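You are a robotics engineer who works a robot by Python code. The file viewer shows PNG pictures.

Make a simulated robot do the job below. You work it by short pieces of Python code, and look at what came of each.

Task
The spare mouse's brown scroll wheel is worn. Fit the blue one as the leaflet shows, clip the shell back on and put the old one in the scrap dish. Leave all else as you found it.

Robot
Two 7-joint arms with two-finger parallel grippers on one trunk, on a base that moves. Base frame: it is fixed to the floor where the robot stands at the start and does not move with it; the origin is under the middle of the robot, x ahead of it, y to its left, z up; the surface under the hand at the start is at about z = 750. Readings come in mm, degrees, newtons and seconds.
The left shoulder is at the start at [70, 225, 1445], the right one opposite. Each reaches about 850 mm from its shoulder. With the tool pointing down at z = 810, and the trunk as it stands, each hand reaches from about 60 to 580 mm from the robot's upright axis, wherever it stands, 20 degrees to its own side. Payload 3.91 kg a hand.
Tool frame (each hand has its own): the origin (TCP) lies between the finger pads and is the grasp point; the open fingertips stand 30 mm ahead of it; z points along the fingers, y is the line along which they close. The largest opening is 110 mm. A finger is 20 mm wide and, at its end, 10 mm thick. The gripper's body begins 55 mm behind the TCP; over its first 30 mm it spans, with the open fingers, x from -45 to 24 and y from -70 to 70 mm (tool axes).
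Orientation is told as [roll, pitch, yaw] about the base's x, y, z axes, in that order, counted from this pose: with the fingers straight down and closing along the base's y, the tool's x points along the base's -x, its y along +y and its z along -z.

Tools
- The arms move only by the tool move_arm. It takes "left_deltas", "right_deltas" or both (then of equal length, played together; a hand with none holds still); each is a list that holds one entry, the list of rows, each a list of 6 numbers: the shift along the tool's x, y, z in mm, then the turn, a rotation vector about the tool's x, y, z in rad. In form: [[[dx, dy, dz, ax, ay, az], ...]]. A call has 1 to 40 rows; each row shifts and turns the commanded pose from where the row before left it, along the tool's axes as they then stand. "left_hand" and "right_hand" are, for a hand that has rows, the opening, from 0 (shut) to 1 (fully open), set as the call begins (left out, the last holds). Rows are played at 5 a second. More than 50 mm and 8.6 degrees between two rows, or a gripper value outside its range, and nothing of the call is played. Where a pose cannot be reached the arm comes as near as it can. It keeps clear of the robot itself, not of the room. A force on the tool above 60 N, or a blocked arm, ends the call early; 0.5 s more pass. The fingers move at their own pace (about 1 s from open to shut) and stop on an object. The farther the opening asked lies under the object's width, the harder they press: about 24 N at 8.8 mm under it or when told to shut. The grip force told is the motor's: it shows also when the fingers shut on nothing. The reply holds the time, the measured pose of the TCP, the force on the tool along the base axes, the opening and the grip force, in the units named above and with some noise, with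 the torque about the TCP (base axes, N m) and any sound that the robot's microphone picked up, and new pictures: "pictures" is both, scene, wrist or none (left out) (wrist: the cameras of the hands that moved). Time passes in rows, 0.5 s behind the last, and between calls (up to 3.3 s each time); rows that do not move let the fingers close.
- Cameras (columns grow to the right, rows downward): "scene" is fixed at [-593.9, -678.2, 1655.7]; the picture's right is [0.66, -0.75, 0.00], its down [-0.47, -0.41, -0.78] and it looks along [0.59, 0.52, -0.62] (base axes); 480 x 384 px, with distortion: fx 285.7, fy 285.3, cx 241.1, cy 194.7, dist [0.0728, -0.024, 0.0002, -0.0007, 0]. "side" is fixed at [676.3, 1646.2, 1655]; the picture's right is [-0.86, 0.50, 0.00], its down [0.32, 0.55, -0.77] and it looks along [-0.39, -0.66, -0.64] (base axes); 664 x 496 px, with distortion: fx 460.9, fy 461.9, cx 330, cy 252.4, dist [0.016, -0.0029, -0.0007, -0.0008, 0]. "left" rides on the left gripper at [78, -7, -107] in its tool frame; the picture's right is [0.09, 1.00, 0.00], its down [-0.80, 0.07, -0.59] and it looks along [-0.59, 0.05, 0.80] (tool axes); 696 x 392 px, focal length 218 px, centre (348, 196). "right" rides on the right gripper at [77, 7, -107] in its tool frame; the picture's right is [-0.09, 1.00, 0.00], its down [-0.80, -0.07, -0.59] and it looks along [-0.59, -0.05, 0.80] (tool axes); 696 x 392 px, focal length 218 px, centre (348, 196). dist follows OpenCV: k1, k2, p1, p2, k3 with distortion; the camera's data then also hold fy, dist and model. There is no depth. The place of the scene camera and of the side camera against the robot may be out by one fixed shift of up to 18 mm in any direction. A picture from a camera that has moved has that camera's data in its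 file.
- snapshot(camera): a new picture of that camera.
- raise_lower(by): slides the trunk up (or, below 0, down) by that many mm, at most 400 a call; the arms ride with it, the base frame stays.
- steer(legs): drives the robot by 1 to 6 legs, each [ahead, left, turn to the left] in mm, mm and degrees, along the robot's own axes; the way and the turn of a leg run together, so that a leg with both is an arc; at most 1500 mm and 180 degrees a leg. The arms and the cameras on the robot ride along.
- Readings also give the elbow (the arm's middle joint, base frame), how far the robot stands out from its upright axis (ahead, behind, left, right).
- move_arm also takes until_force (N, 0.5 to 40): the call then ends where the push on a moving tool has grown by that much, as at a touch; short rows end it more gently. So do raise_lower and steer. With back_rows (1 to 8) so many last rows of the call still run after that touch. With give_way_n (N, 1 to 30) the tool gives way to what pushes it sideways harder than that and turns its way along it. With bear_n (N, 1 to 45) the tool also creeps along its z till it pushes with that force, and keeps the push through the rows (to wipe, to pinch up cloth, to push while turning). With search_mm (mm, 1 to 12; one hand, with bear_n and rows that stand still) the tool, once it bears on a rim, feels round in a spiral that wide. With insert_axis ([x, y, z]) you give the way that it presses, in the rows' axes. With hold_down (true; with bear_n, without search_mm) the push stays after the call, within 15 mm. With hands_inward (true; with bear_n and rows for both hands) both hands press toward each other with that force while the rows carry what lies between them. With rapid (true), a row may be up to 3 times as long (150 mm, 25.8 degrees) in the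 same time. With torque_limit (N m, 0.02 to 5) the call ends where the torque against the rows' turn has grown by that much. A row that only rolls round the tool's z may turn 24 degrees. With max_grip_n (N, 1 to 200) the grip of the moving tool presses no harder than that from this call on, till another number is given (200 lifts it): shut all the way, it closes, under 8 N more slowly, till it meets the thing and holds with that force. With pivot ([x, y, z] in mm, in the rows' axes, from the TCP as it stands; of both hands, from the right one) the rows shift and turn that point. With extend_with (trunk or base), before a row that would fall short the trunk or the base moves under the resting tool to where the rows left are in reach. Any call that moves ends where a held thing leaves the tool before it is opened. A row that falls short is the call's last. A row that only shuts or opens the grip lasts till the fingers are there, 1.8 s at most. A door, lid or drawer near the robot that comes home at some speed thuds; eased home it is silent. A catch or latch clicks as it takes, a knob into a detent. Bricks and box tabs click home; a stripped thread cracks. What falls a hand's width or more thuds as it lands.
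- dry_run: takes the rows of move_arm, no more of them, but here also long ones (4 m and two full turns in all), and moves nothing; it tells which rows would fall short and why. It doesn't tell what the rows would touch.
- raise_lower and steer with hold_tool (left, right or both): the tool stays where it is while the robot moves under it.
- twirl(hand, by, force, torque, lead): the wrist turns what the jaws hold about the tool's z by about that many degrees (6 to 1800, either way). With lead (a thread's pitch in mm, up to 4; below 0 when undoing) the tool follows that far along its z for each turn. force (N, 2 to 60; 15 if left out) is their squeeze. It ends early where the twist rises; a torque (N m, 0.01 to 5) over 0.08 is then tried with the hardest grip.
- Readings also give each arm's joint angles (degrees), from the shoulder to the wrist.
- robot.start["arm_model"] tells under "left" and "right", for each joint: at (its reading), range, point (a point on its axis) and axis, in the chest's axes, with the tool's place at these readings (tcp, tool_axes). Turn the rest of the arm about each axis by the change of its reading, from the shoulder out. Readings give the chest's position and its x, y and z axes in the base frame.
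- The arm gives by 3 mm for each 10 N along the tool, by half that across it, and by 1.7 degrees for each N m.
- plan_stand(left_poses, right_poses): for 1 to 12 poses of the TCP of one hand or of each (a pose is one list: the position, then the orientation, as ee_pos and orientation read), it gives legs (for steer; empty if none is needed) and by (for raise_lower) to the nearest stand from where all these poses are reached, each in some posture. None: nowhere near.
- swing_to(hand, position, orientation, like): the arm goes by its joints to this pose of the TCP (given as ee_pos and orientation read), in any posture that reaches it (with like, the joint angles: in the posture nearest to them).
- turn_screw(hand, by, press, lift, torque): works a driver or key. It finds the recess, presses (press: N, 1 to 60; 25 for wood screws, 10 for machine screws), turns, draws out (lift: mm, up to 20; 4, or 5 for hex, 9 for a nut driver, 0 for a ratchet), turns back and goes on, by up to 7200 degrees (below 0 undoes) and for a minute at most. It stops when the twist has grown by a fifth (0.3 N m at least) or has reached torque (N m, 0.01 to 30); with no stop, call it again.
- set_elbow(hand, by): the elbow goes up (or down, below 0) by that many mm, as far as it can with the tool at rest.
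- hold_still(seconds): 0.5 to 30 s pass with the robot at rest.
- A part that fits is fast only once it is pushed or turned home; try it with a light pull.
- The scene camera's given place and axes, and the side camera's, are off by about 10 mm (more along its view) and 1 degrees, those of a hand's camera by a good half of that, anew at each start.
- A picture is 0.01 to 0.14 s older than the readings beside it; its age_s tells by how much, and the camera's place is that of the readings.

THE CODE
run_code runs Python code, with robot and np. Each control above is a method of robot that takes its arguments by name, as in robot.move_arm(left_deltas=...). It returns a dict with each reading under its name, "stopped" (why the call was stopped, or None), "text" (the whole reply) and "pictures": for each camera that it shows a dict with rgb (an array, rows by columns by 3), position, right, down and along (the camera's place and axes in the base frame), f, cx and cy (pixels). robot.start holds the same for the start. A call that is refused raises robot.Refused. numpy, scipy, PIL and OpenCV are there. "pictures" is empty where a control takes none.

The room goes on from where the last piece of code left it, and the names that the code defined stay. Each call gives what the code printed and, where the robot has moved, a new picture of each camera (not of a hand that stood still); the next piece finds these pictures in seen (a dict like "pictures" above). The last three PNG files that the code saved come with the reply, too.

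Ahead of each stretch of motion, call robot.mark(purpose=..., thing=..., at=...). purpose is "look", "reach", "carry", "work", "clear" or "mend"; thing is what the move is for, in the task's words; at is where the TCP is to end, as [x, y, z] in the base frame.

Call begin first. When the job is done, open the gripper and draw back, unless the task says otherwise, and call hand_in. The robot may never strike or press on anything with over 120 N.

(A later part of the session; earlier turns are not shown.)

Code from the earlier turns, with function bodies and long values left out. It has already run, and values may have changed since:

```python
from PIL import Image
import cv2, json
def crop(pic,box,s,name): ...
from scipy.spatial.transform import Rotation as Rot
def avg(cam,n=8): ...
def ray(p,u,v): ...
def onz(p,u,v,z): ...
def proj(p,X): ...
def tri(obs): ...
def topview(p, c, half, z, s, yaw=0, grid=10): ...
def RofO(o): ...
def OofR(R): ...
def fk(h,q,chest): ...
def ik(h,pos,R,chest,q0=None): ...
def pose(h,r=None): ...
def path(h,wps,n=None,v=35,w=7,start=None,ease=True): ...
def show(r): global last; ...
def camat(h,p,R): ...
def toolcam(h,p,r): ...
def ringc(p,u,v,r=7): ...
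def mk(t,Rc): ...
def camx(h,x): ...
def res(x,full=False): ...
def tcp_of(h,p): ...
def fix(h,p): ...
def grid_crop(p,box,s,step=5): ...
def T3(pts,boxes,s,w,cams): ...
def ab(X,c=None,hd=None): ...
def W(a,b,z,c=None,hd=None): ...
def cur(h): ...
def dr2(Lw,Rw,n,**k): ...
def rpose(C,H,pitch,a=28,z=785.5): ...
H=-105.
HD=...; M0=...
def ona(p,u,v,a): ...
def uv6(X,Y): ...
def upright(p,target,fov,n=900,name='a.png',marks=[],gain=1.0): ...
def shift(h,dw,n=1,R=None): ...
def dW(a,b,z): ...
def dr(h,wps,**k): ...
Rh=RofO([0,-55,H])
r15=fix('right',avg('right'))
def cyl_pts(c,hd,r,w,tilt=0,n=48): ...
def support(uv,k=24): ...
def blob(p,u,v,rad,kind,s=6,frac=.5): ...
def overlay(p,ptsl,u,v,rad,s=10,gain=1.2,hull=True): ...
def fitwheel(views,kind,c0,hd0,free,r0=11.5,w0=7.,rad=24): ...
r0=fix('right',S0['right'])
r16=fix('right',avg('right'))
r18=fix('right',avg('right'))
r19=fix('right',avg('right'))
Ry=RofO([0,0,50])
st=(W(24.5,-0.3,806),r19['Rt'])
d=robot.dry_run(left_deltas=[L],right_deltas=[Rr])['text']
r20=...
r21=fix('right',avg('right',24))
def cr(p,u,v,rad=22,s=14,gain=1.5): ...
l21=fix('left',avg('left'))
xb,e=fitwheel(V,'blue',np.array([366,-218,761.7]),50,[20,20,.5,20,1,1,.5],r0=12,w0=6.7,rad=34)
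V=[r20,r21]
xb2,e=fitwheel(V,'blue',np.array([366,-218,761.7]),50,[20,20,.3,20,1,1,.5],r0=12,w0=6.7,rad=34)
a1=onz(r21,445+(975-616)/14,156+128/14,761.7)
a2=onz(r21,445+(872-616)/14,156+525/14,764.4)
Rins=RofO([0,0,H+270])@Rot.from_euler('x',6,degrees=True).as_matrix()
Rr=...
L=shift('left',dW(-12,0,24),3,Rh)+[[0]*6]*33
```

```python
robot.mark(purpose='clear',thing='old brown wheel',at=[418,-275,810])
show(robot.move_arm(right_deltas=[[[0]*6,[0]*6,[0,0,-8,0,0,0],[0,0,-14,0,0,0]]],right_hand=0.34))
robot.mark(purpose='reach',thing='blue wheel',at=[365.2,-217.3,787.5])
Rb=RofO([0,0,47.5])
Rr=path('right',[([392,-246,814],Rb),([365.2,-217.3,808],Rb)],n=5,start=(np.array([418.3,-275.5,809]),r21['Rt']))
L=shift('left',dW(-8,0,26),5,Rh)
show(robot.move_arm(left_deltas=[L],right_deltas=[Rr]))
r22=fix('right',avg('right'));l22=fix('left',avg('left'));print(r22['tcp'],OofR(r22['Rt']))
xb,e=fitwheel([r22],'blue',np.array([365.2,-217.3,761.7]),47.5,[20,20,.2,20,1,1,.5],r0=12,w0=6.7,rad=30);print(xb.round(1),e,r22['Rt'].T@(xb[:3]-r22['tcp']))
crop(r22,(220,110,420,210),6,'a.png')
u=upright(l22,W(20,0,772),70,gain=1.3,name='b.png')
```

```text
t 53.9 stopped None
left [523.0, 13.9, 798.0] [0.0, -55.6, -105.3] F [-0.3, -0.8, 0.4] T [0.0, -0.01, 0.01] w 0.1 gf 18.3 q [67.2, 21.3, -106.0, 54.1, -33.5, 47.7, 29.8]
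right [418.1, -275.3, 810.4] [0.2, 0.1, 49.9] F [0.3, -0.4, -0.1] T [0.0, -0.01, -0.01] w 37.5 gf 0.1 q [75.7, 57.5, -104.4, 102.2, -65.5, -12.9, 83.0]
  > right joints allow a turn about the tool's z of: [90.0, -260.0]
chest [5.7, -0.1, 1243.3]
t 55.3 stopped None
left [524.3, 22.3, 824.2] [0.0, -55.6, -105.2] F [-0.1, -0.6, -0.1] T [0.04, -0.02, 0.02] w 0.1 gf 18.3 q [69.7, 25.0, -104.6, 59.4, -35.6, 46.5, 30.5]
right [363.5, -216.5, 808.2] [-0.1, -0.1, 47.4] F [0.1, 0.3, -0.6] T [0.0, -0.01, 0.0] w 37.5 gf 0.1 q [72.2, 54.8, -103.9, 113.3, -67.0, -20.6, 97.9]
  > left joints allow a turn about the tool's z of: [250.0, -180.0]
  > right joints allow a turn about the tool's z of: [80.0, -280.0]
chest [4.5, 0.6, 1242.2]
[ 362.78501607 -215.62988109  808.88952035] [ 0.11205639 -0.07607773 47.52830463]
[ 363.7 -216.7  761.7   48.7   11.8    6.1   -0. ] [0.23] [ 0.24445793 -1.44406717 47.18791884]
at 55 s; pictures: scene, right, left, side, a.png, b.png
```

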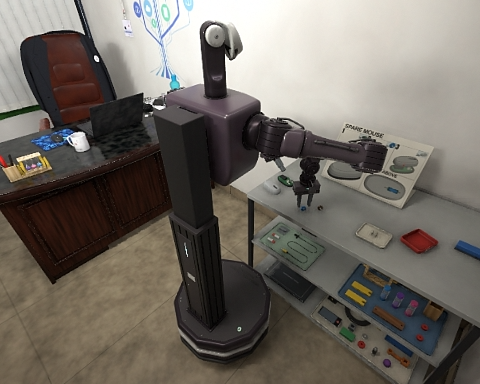

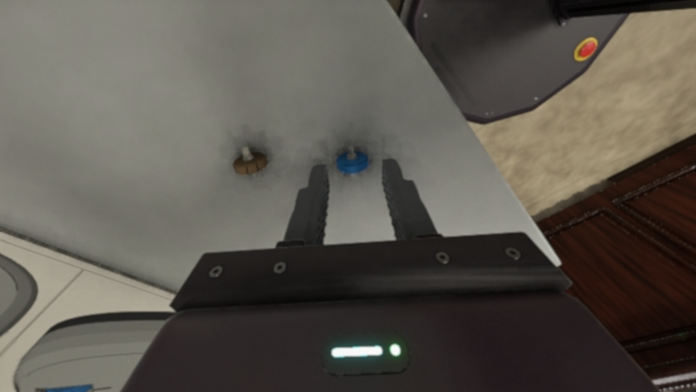

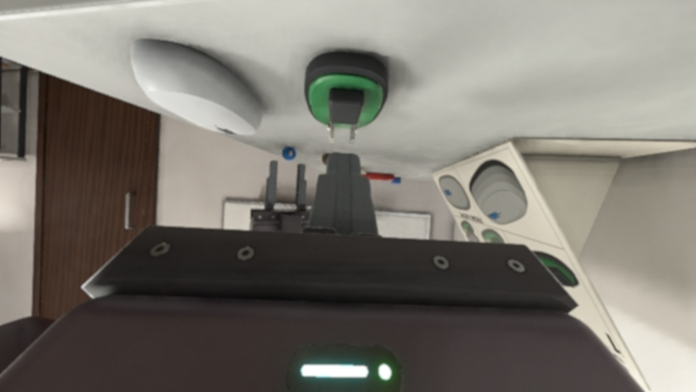

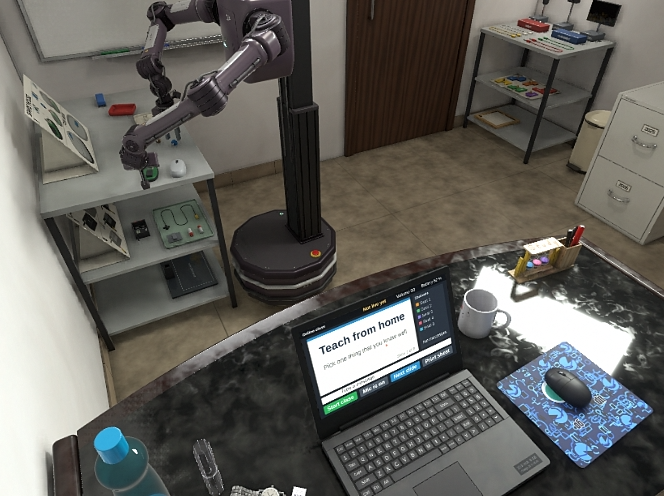

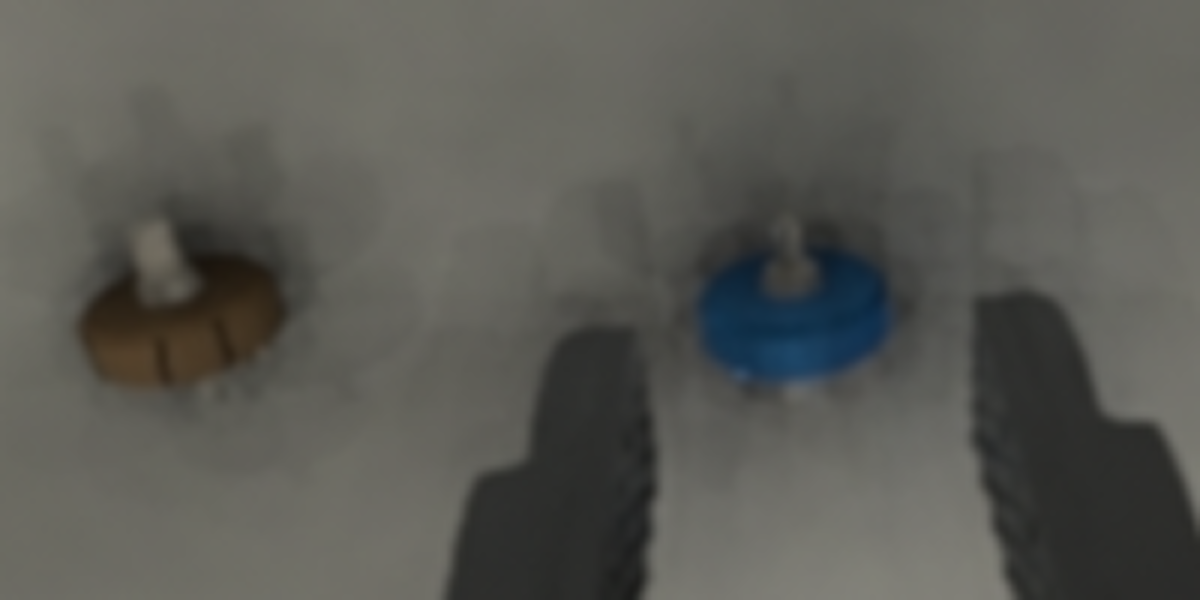

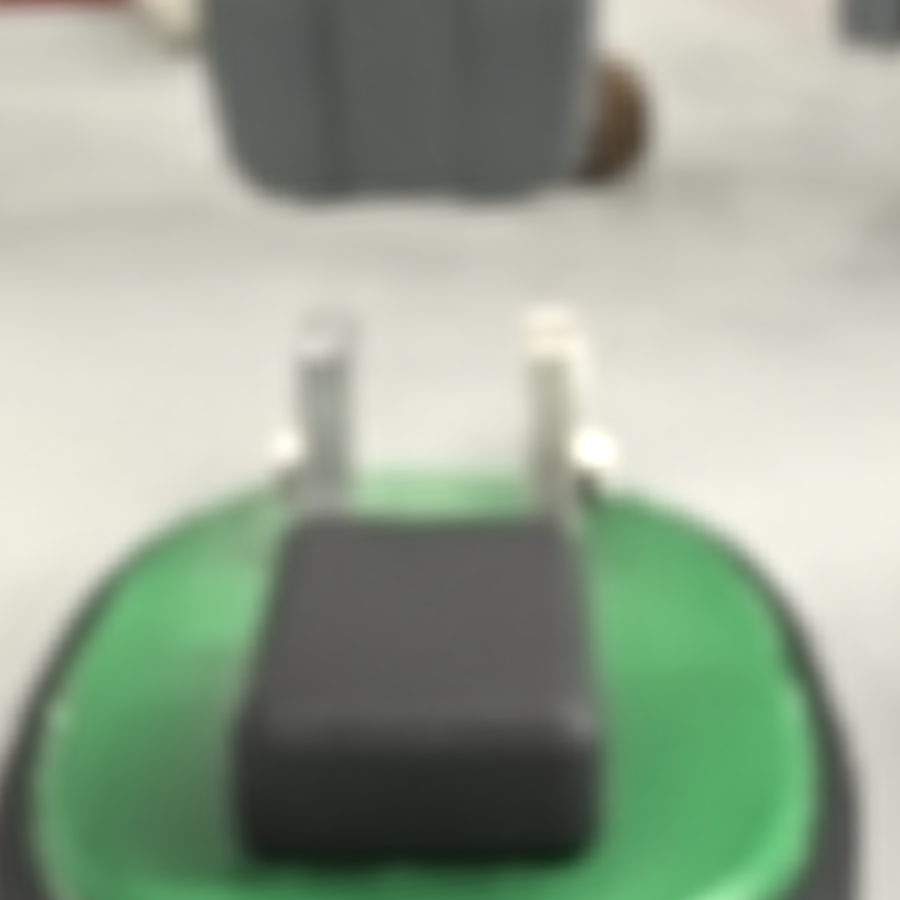

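```python
show(robot.move_arm(right_deltas=[[[0.1,-0.9,9,0,0,-0.004],[0.1,-0.5,8,0,0,-0.004],[0,0,4.2,0,0,0]]]))
show(robot.move_arm(right_deltas=[[[0]*6]*3],right_hand=0.0))
r23=fix('right',avg('right',16));print(r23['tcp'],OofR(r23['Rt']))
Image.fromarray(np.hstack([cr(r23,355,176),cr(r21,355,176)])).save('a.png')
```

```text
t 56.3 stopped None
left [524.1, 21.9, 824.0] [0.0, -55.6, -105.3] F [-0.2, -0.6, -0.2] T [0.02, 0.02, 0.04] w 0.1 gf 18.6 q [69.5, 24.8, -104.7, 59.1, -35.5, 46.7, 30.4]
right [366.5, -217.8, 788.2] [0.0, -0.1, 48.0] F [-0.6, 0.6, -0.2] T [-0.01, 0.01, 0.02] w 37.5 gf 0.1 q [70.7, 53.3, -106.0, 109.8, -63.2, -21.2, 95.0]
  > right joints allow a turn about the tool's z of: [80.0, -280.0]
chest [5.0, -0.6, 1244.8]
t 57.6 stopped None
left [524.2, 22.1, 824.1] [0.0, -55.6, -105.2] F [0.4, 0.4, 0.7] T [0.03, 0.01, 0.03] w 0.1 gf 18.4 q [69.5, 24.9, -104.7, 59.1, -35.5, 46.7, 30.4]
right [366.1, -218.1, 788.5] [0.0, -0.1, 48.0] F [-0.5, 0.4, 0.1] T [-0.04, 0.02, -0.01] w 23.8 gf 23.8 q [70.7, 53.4, -106.0, 109.9, -63.2, -21.2, 95.0]
  > right joints allow a turn about the tool's z of: [80.0, -280.0]
chest [5.0, -0.6, 1244.8]
[ 365.6316505  -218.28754943  786.96087505] [ 0.13963686 -0.05748092 48.05977472]
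at 58 s; pictures: scene, right, side, a.png
```

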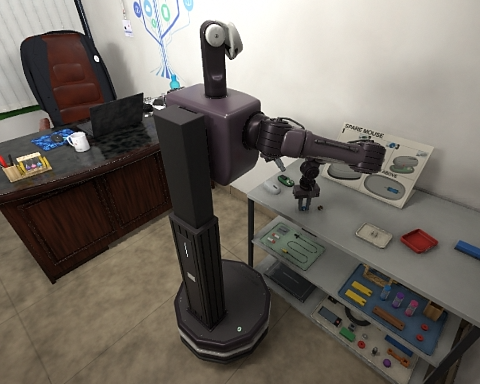

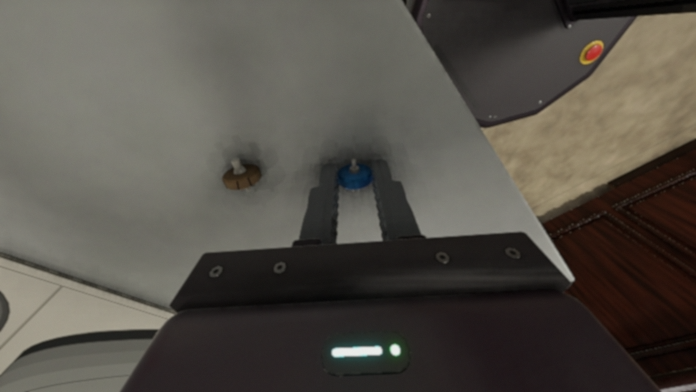

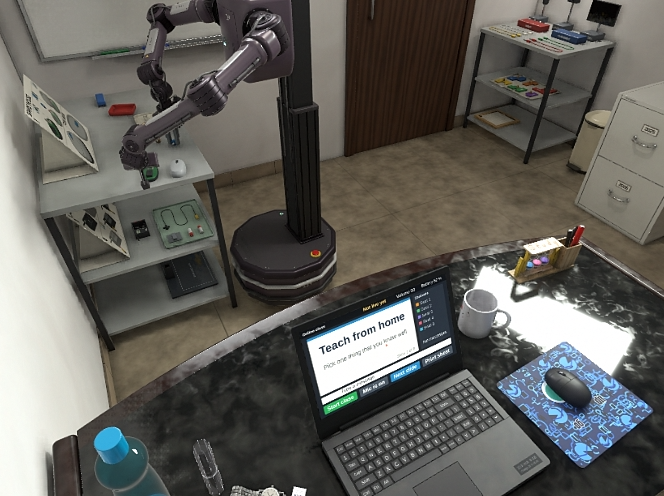

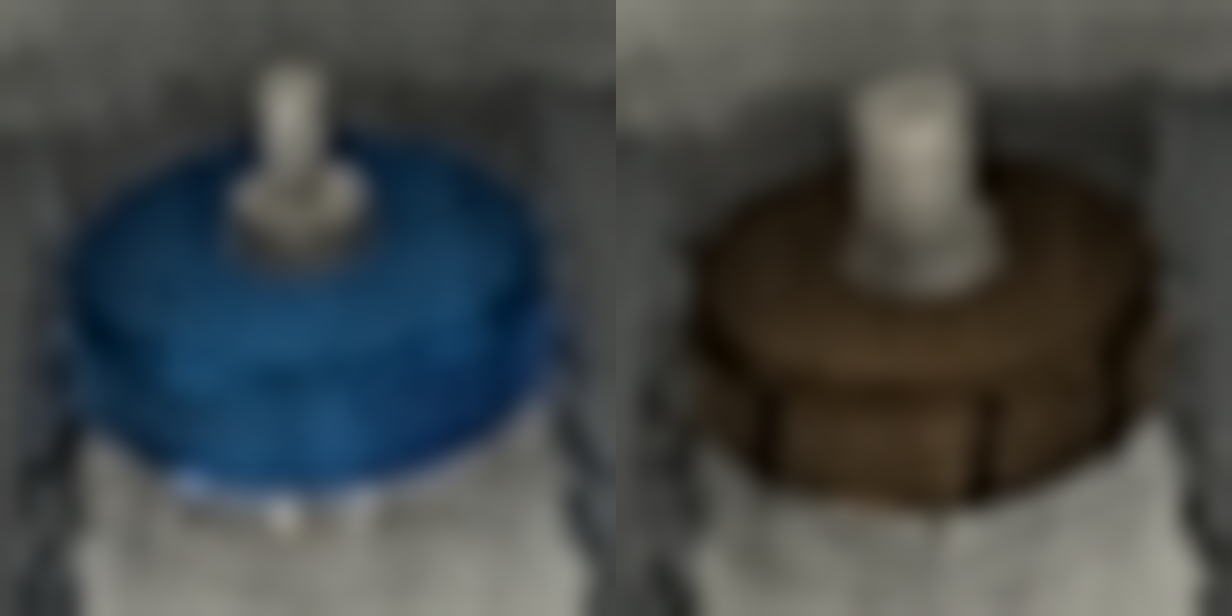

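```python
wc=np.array([0.5,0,26.])
hov=W(24.3,0,794)-Rins@wc
robot.mark(purpose='carry',thing='blue wheel',at=(W(24.3,0,775.4)-Rins@wc).tolist())
st=(np.array([366,-218.1,787.8]),r23['Rt'])
Rr=[[0,0,-8,0,0,0]]+path('right',[([378,-205,826],RofO([0,0,62])),([450,-120,845],RofO([0,0,122])),(hov+dW(6,-3,14),Rins@Rot.from_euler('z',5,degrees=True).as_matrix()),(hov,Rins)],n=20,start=(st[0]+[0,0,8],st[1]),v=14)
d=robot.dry_run(right_deltas=[Rr])['text'];print(d,np.degrees(np.linalg.norm(np.array(Rr)[:,3:],axis=1).max()))
if 'every row' in d:
    show(robot.move_arm(right_deltas=[Rr+[[0]*6]]))
    r24=fix('right',avg('right',16));l24=fix('left',avg('left',12));print(ab(r24['tcp']+r24['Rt']@wc),OofR(r24['Rt']))
    Image.fromarray(cr(r24,355,165,rad=36,s=14,gain=1.3)).save('a.png')
    u=upright(l24,W(20,0,778),60,gain=1.3,name='b.png')
```

```text
every row is in reach 7.684631149254797
t 62.7 stopped None
left [525.3, 22.1, 824.0] [0.1, -55.7, -105.3] F [-0.1, 0.0, -0.1] T [0.01, -0.01, 0.02] w 0.1 gf 18.6 q [69.7, 25.2, -104.5, 59.7, -35.7, 46.4, 30.5]
right [502.1, -49.5, 821.1] [-6.0, 0.3, 165.0] F [-0.4, 0.1, -1.1] T [-0.01, 0.02, -0.02] w 23.8 gf 24.3 q [84.4, 18.2, -112.5, 80.9, -59.2, -0.9, -11.7]
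  > right joints allow a turn about the tool's z of: [200.0, -180.0]
chest [6.7, -0.3, 1242.7]
[ 2.280e+01 -5.000e-01  7.952e+02] [ -5.96734628   0.28222943 165.01602407]
at 63 s; pictures: scene, right, side, a.png, b.png
```

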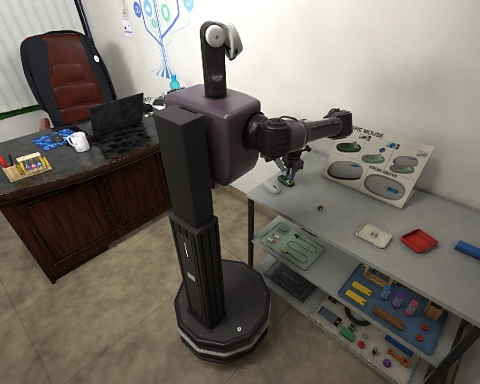

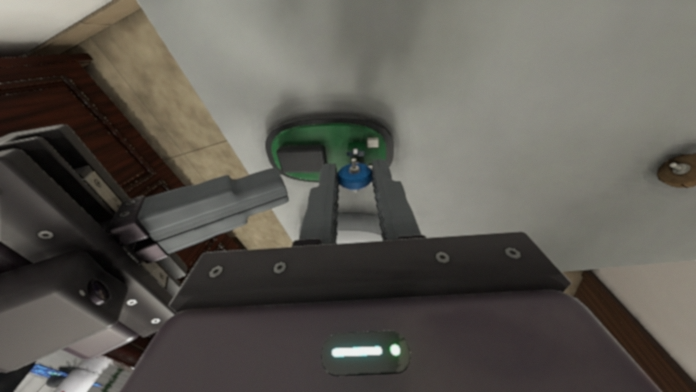

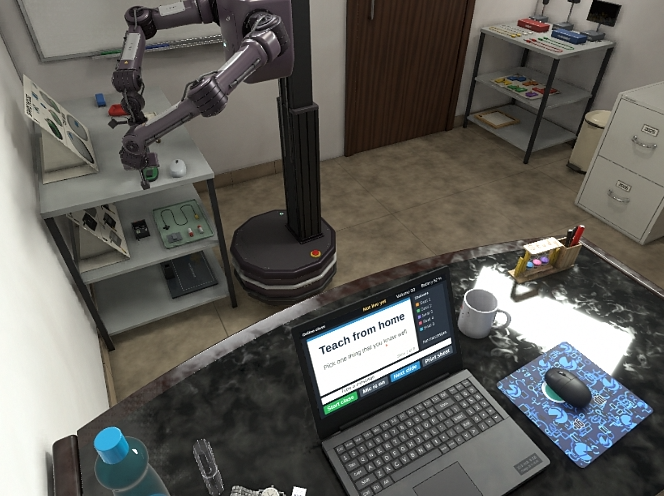

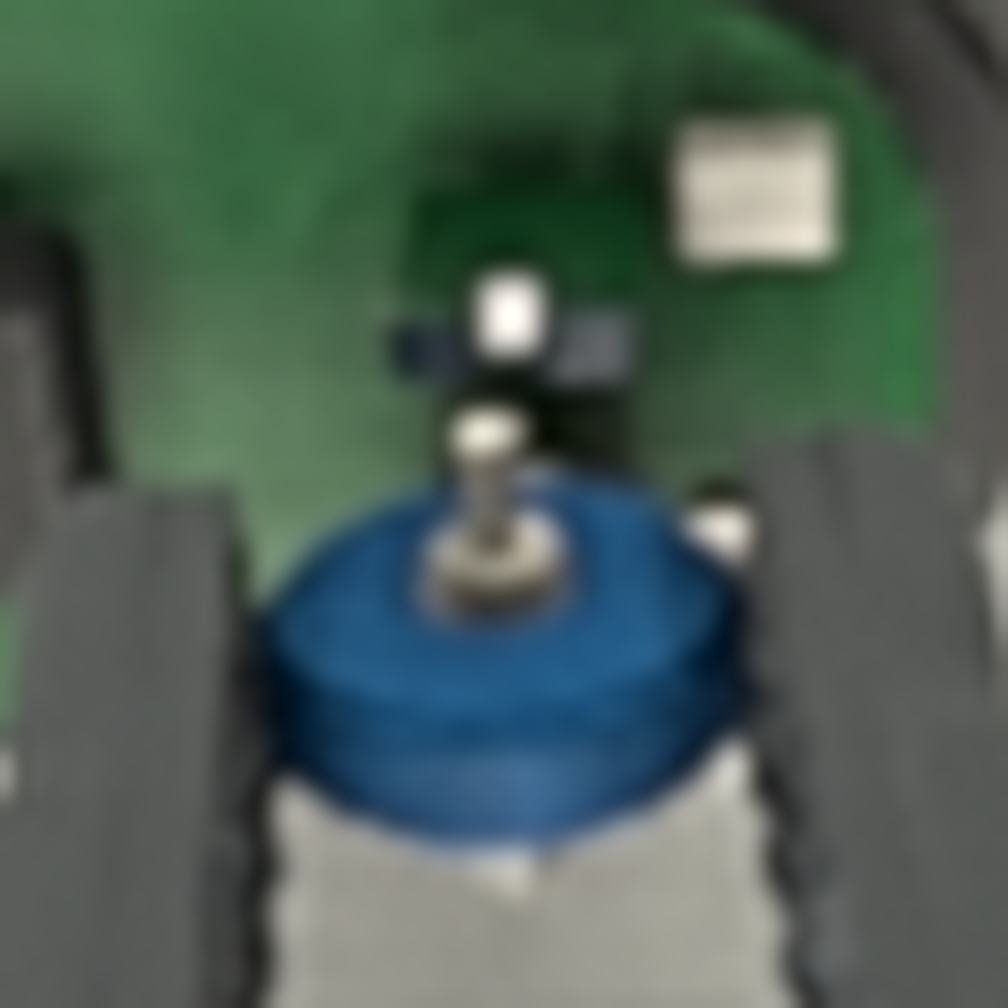

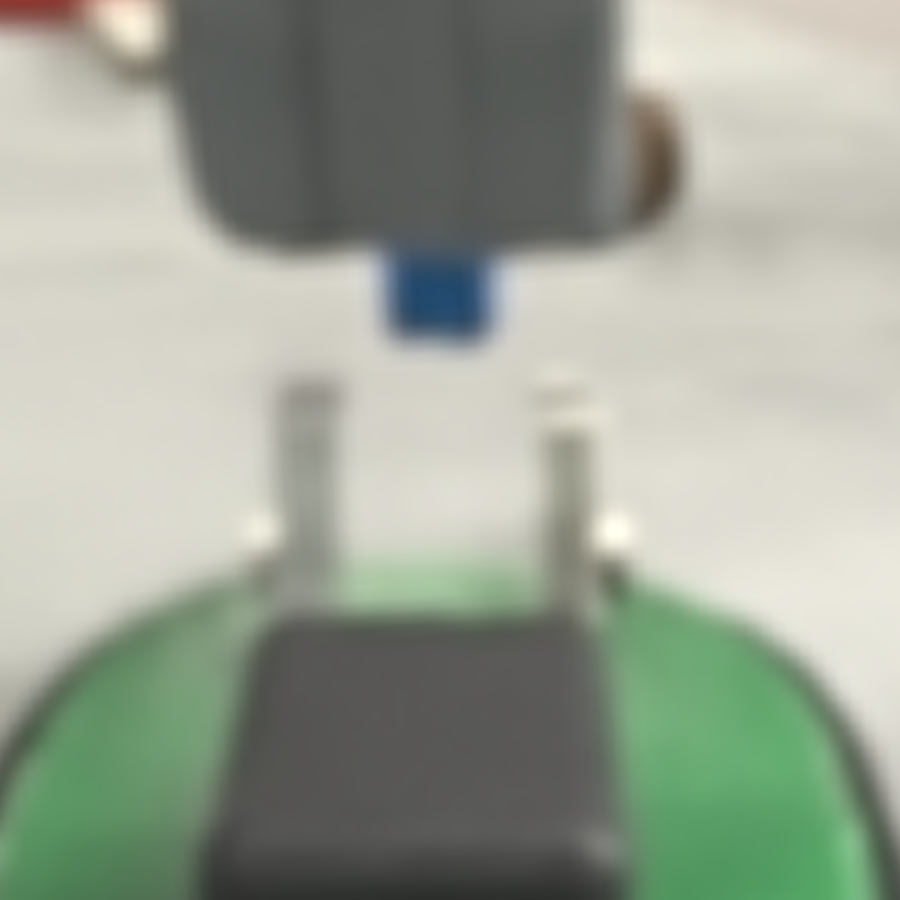

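```python
def onb(p,u,v,b):
    o,d=ray(p,u,v);t=np.radians(HD);n=np.array([-np.sin(t),np.cos(t),0])
    return o+d*(b-(o-np.r_[M0,0])@n)/(d@n)
def c14(X,Y,u=355,v=165,rad=36,s=14): return u-rad+X/s,v-rad+Y/s
print('cam',ab(r24['position']))
for nm,X,Y,b in [('slot floor',510,315,8),('prong L',420,350,8),('prong R',594,347,8),('axle end',488,432,11.5),('hub',493,550,5)]:
    print(nm,ab(onb(r24,*c14(X,Y),b)))
Image.fromarray(np.hstack([topview(r24,M0,60,760,5.5,yaw=H),topview(r16,M0,60,760,5.5,yaw=H)])).save('a.png')
def green_fit(p,z):
    im=topview(p,M0,60,z,5,yaw=H,grid=0).astype(float)
    g=((im[...,1]-(im[...,0]+im[...,2])/2)>12).astype(np.uint8)
    n,lab,st,_=cv2.connectedComponentsWithStats(g);g=np.isin(lab,1+np.where(st[1:,4]>300)[0]).astype(np.uint8)
    h=cv2.convexHull(cv2.findNonZero(g))[:,0];return np.stack([60-(h[:,1]+.5)/5,60-(h[:,0]+.5)/5],1)
for p in (r15,r16,r24):
    h=green_fit(p,760);print(h.min(0),h.max(0))
# heading from the black block's long edge
crop(r24,(262,108,402,190),9,'b.png')
```

```text
cam [ 37.3  76.6 924.4]
slot floor [ 22.1   8.  773.5]
prong L [ 17.6   8.  777.4]
prong R [ 26.8   8.  777.8]
axle end [ 22.7  11.5 794.2]
hub [ 22.5   5.  793.8]
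[-49.1 -25.7] [48.5 26.9]
[-49.5 -26.3] [47.1 25.9]
[-51.5 -25.9] [45.7 25.9]
at 63 s; pictures: a.png, b.png
```

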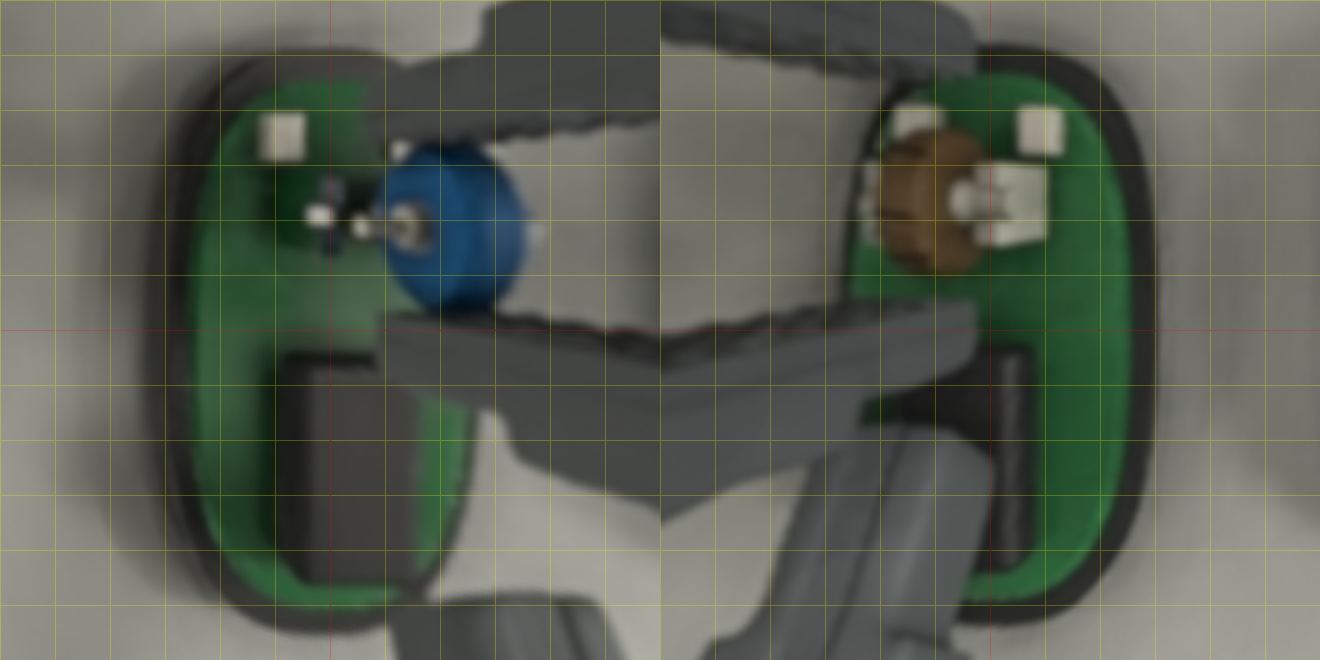

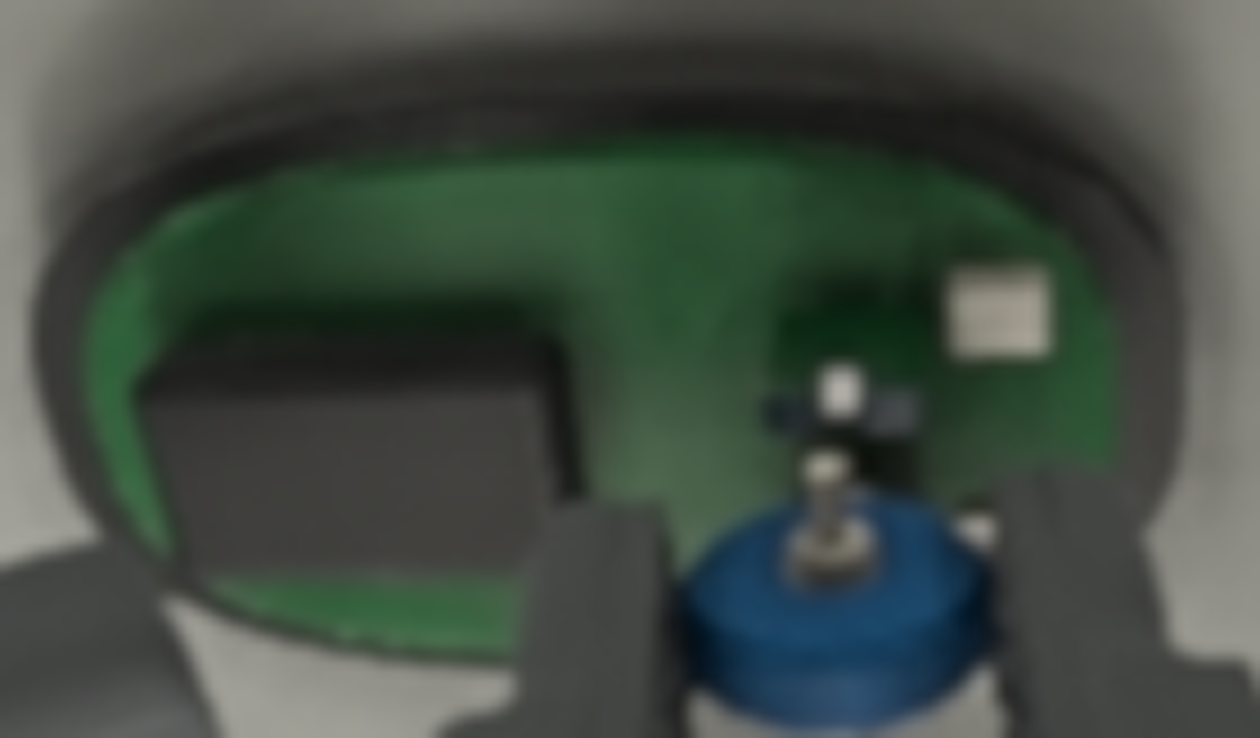

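```python
Rt=r24['Rt']
show(robot.move_arm(right_deltas=[shift('right',dW(-0.5,0,-9),2,Rt)+shift('right',dW(0,0,-3.5),2,Rt)+[[0]*6]]))
r25=fix('right',avg('right',16));l25=fix('left',avg('left',12));print(ab(r25['tcp']+r25['Rt']@wc),OofR(r25['Rt']))
Image.fromarray(cr(r25,355,165,rad=36,s=14,gain=1.3)).save('a.png')
u=upright(l25,W(20,0,778),60,gain=1.3,name='b.png')
```

```text
t 63.8 stopped None
left [525.3, 22.0, 824.0] [0.1, -55.7, -105.3] F [0.0, -0.3, -0.5] T [0.01, -0.01, 0.02] w 0.1 gf 17.9 q [69.7, 25.2, -104.5, 59.7, -35.7, 46.4, 30.5]
right [503.3, -49.5, 807.0] [-6.0, 0.3, 164.9] F [-0.9, 0.6, 0.0] T [-0.04, 0.02, -0.02] w 23.8 gf 24.2 q [83.0, 17.6, -113.0, 79.4, -58.0, -1.4, -12.4]
  > right joints allow a turn about the tool's z of: [200.0, -180.0]
chest [6.7, -0.2, 1242.7]
[ 23.1  -1.7 782.6] [ -5.95112742   0.30823497 164.97862197]
at 64 s; pictures: scene, right, side, a.png, b.png
```

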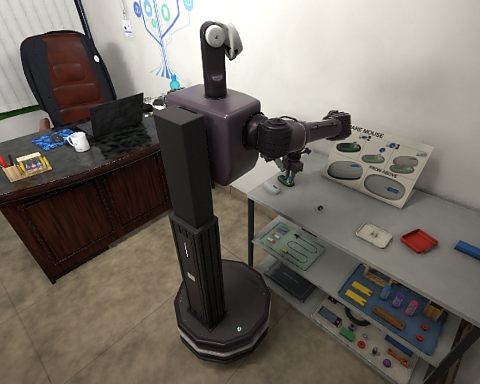

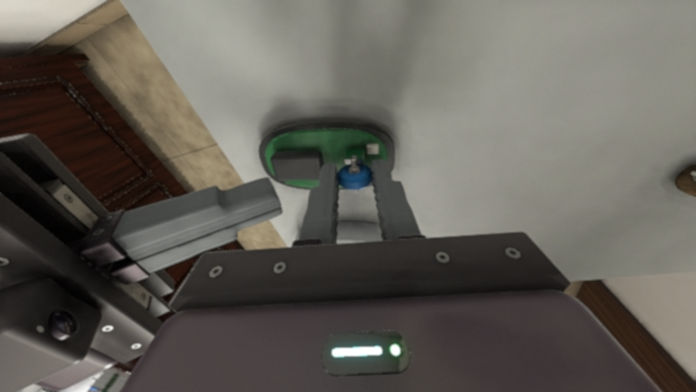

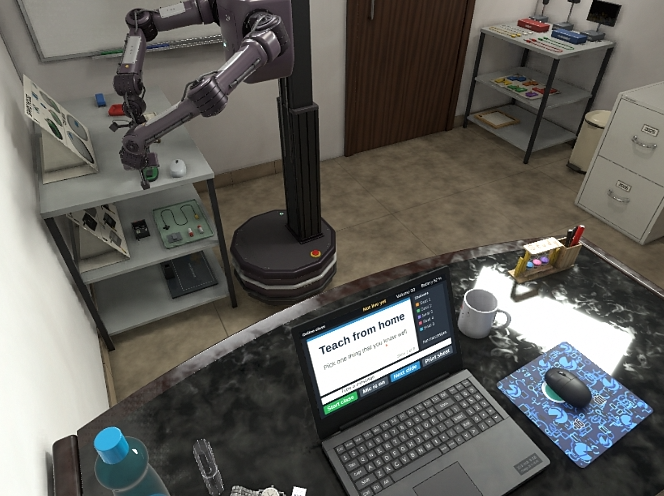

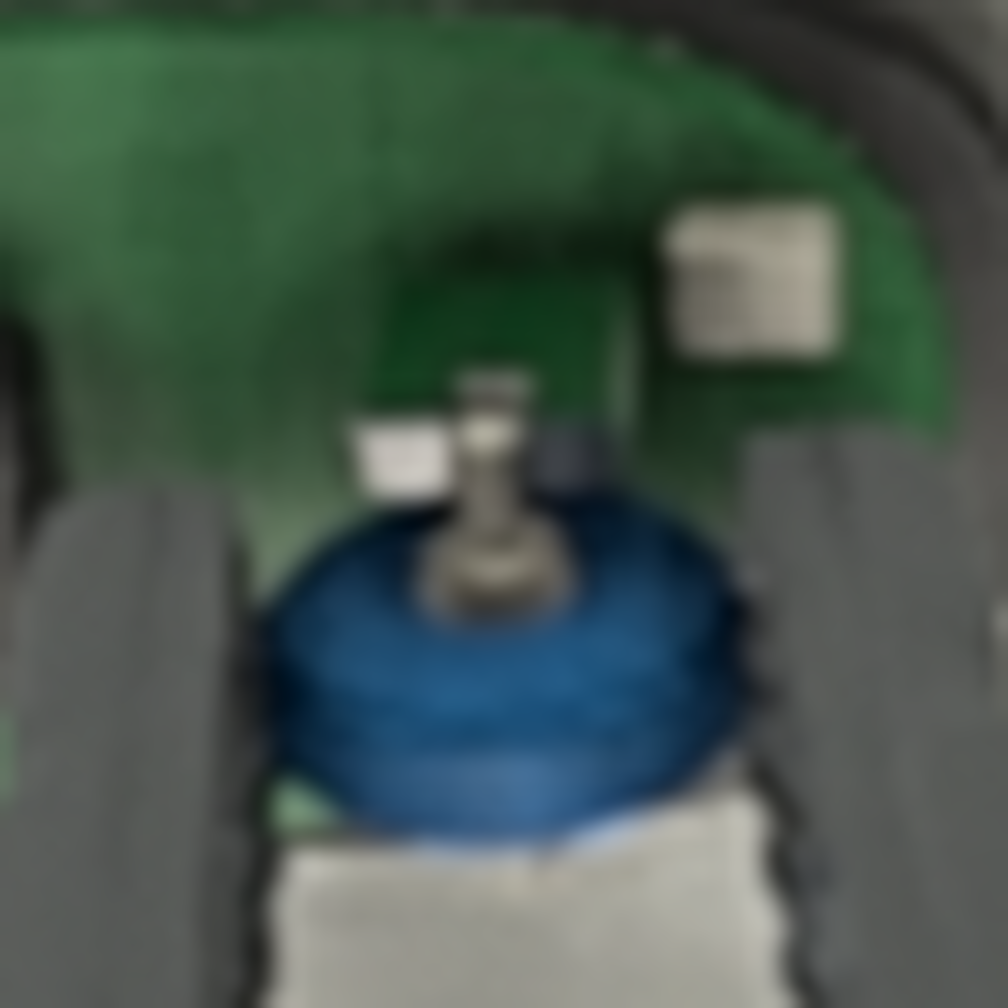

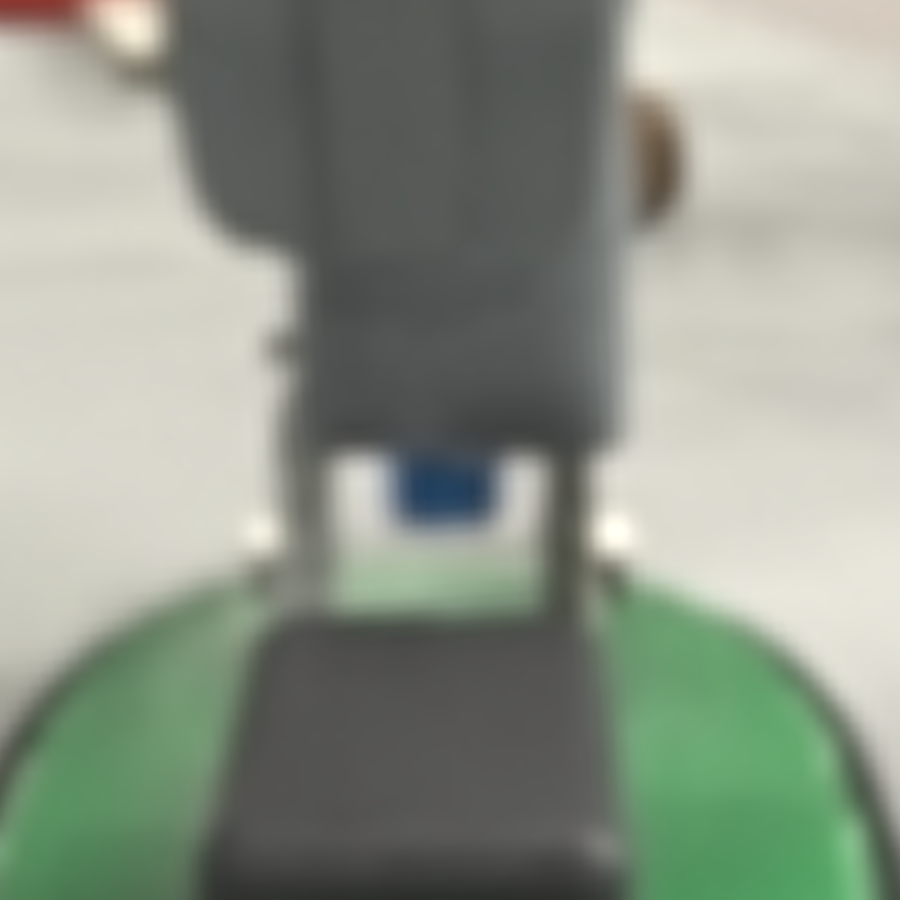

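```python
robot.mark(purpose='work',thing='blue wheel (seat in the forks)',at=(W(23,0,775)-Rins@wc).tolist())
rows=shift('right',dW(-0.35,0.4,-1),1,Rt)+shift('right',dW(0,0,-8),8,Rt)
show(robot.move_arm(right_deltas=[rows],until_force=5))
r26=fix('right',avg('right',16));l26=fix('left',avg('left',12));print(ab(r26['tcp']+r26['Rt']@wc),OofR(r26['Rt']))
Image.fromarray(cr(r26,355,165,rad=36,s=14,gain=1.3)).save('a.png')
u=upright(l26,W(20,0,778),60,gain=1.3,name='b.png')
```

```text
t 66.3 stopped stopped in row 9 (right hand): the force on the tool changed by as much as was asked; the commanded pose now lies on the row's line, as far along as the tool got
left [525.2, 22.0, 823.8] [0.0, -55.7, -105.2] F [-0.3, -0.2, -0.4] T [-0.02, -0.01, -0.03] w 0.1 gf 18.6 q [69.7, 25.2, -104.5, 59.7, -35.7, 46.4, 30.5]
right [504.0, -49.8, 802.2] [-6.0, 0.3, 165.0] F [0.2, -0.6, 0.7] T [0.02, 0.01, 0.01] w 23.8 gf 23.3 q [82.2, 17.0, -113.3, 78.1, -57.5, -1.4, -13.1]
  > right joints allow a turn about the tool's z of: [210.0, -180.0]
  > stopped in row 9 (right hand): the force on the tool changed by as much as was asked; the commanded pose now lies on the row's line, as far along as the tool got
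chest [6.7, -0.3, 1242.6]
[2.110e+01 1.000e-01 7.748e+02] [ -5.92774807   0.38001364 164.922351  ]
at 66 s; pictures: scene, right, side, a.png, b.png
```

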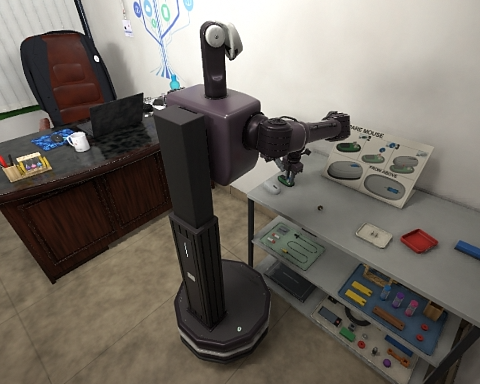

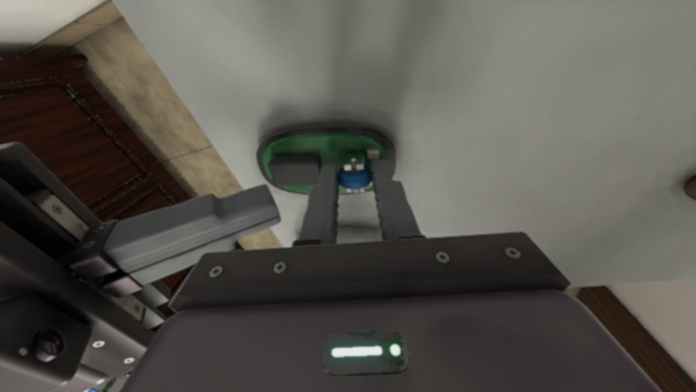

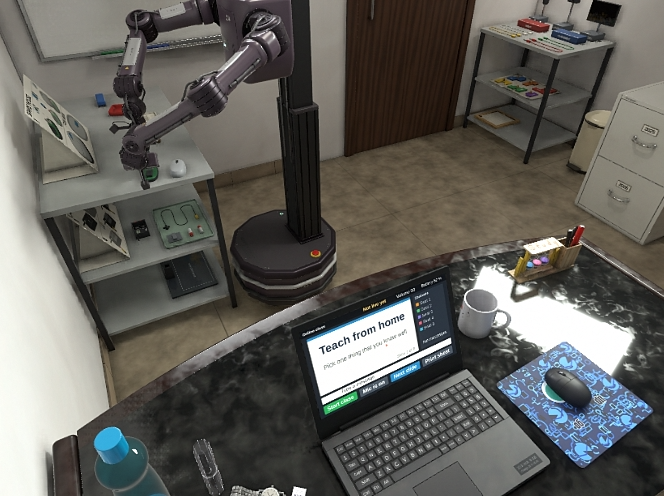

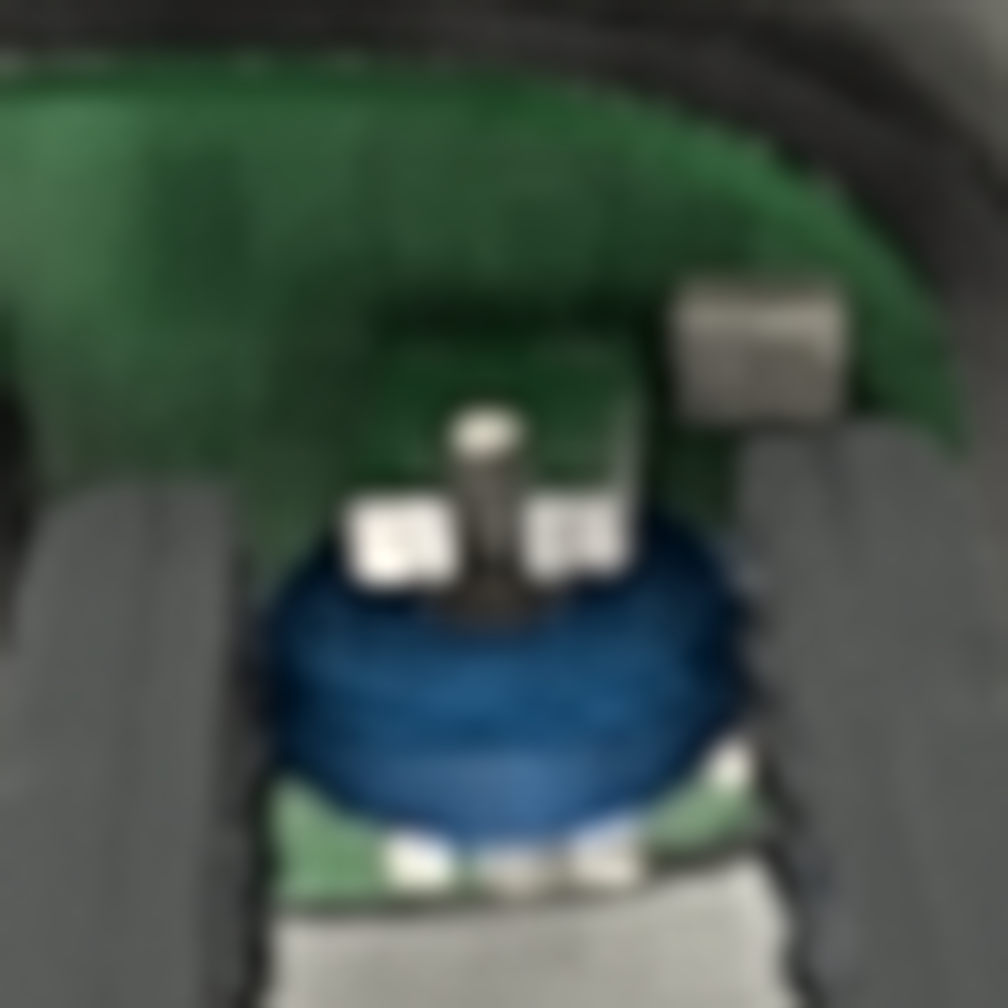

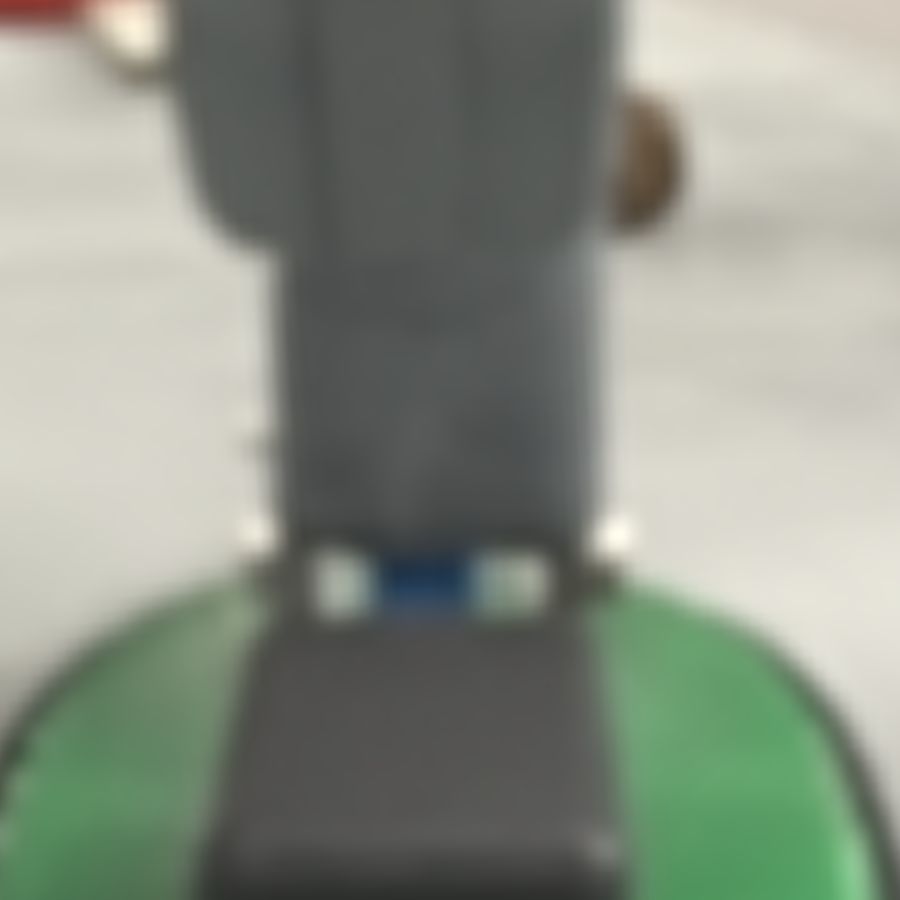

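```python
rows=shift('right',dW(0,-0.8,0.2),1,Rt)+[[0]*6]+shift('right',dW(0,0,-3.0),3,Rt)+[[0]*6]*2
show(robot.move_arm(right_deltas=[rows]))
r27=fix('right',avg('right',16));l27=fix('left',avg('left',12));print(ab(r27['tcp']+r27['Rt']@wc),OofR(r27['Rt']))
Image.fromarray(cr(r27,355,165,rad=36,s=14,gain=1.3)).save('a.png')
u=upright(l27,W(20,0,778),60,gain=1.3,name='b.png')
```

```text
t 67.8 stopped None
left [524.9, 21.8, 824.1] [0.1, -55.7, -105.3] F [-0.2, 0.7, 0.2] T [0.01, 0.02, 0.01] w 0.1 gf 18.1 q [69.7, 25.1, -104.6, 59.6, -35.6, 46.5, 30.5]
right [502.3, -49.8, 801.1] [-6.0, 0.3, 164.9] F [-0.3, -1.0, 5.8] T [0.01, 0.06, 0.0] w 23.8 gf 23.5 q [82.1, 17.1, -113.2, 78.1, -57.5, -1.5, -13.1]
  > right joints allow a turn about the tool's z of: [210.0, -180.0]
chest [6.3, 1.2, 1243.1]
[ 22.5  -1.  775.2] [ -5.94909765   0.39349325 164.91081108]
at 68 s; pictures: scene, side, a.png, b.png
```

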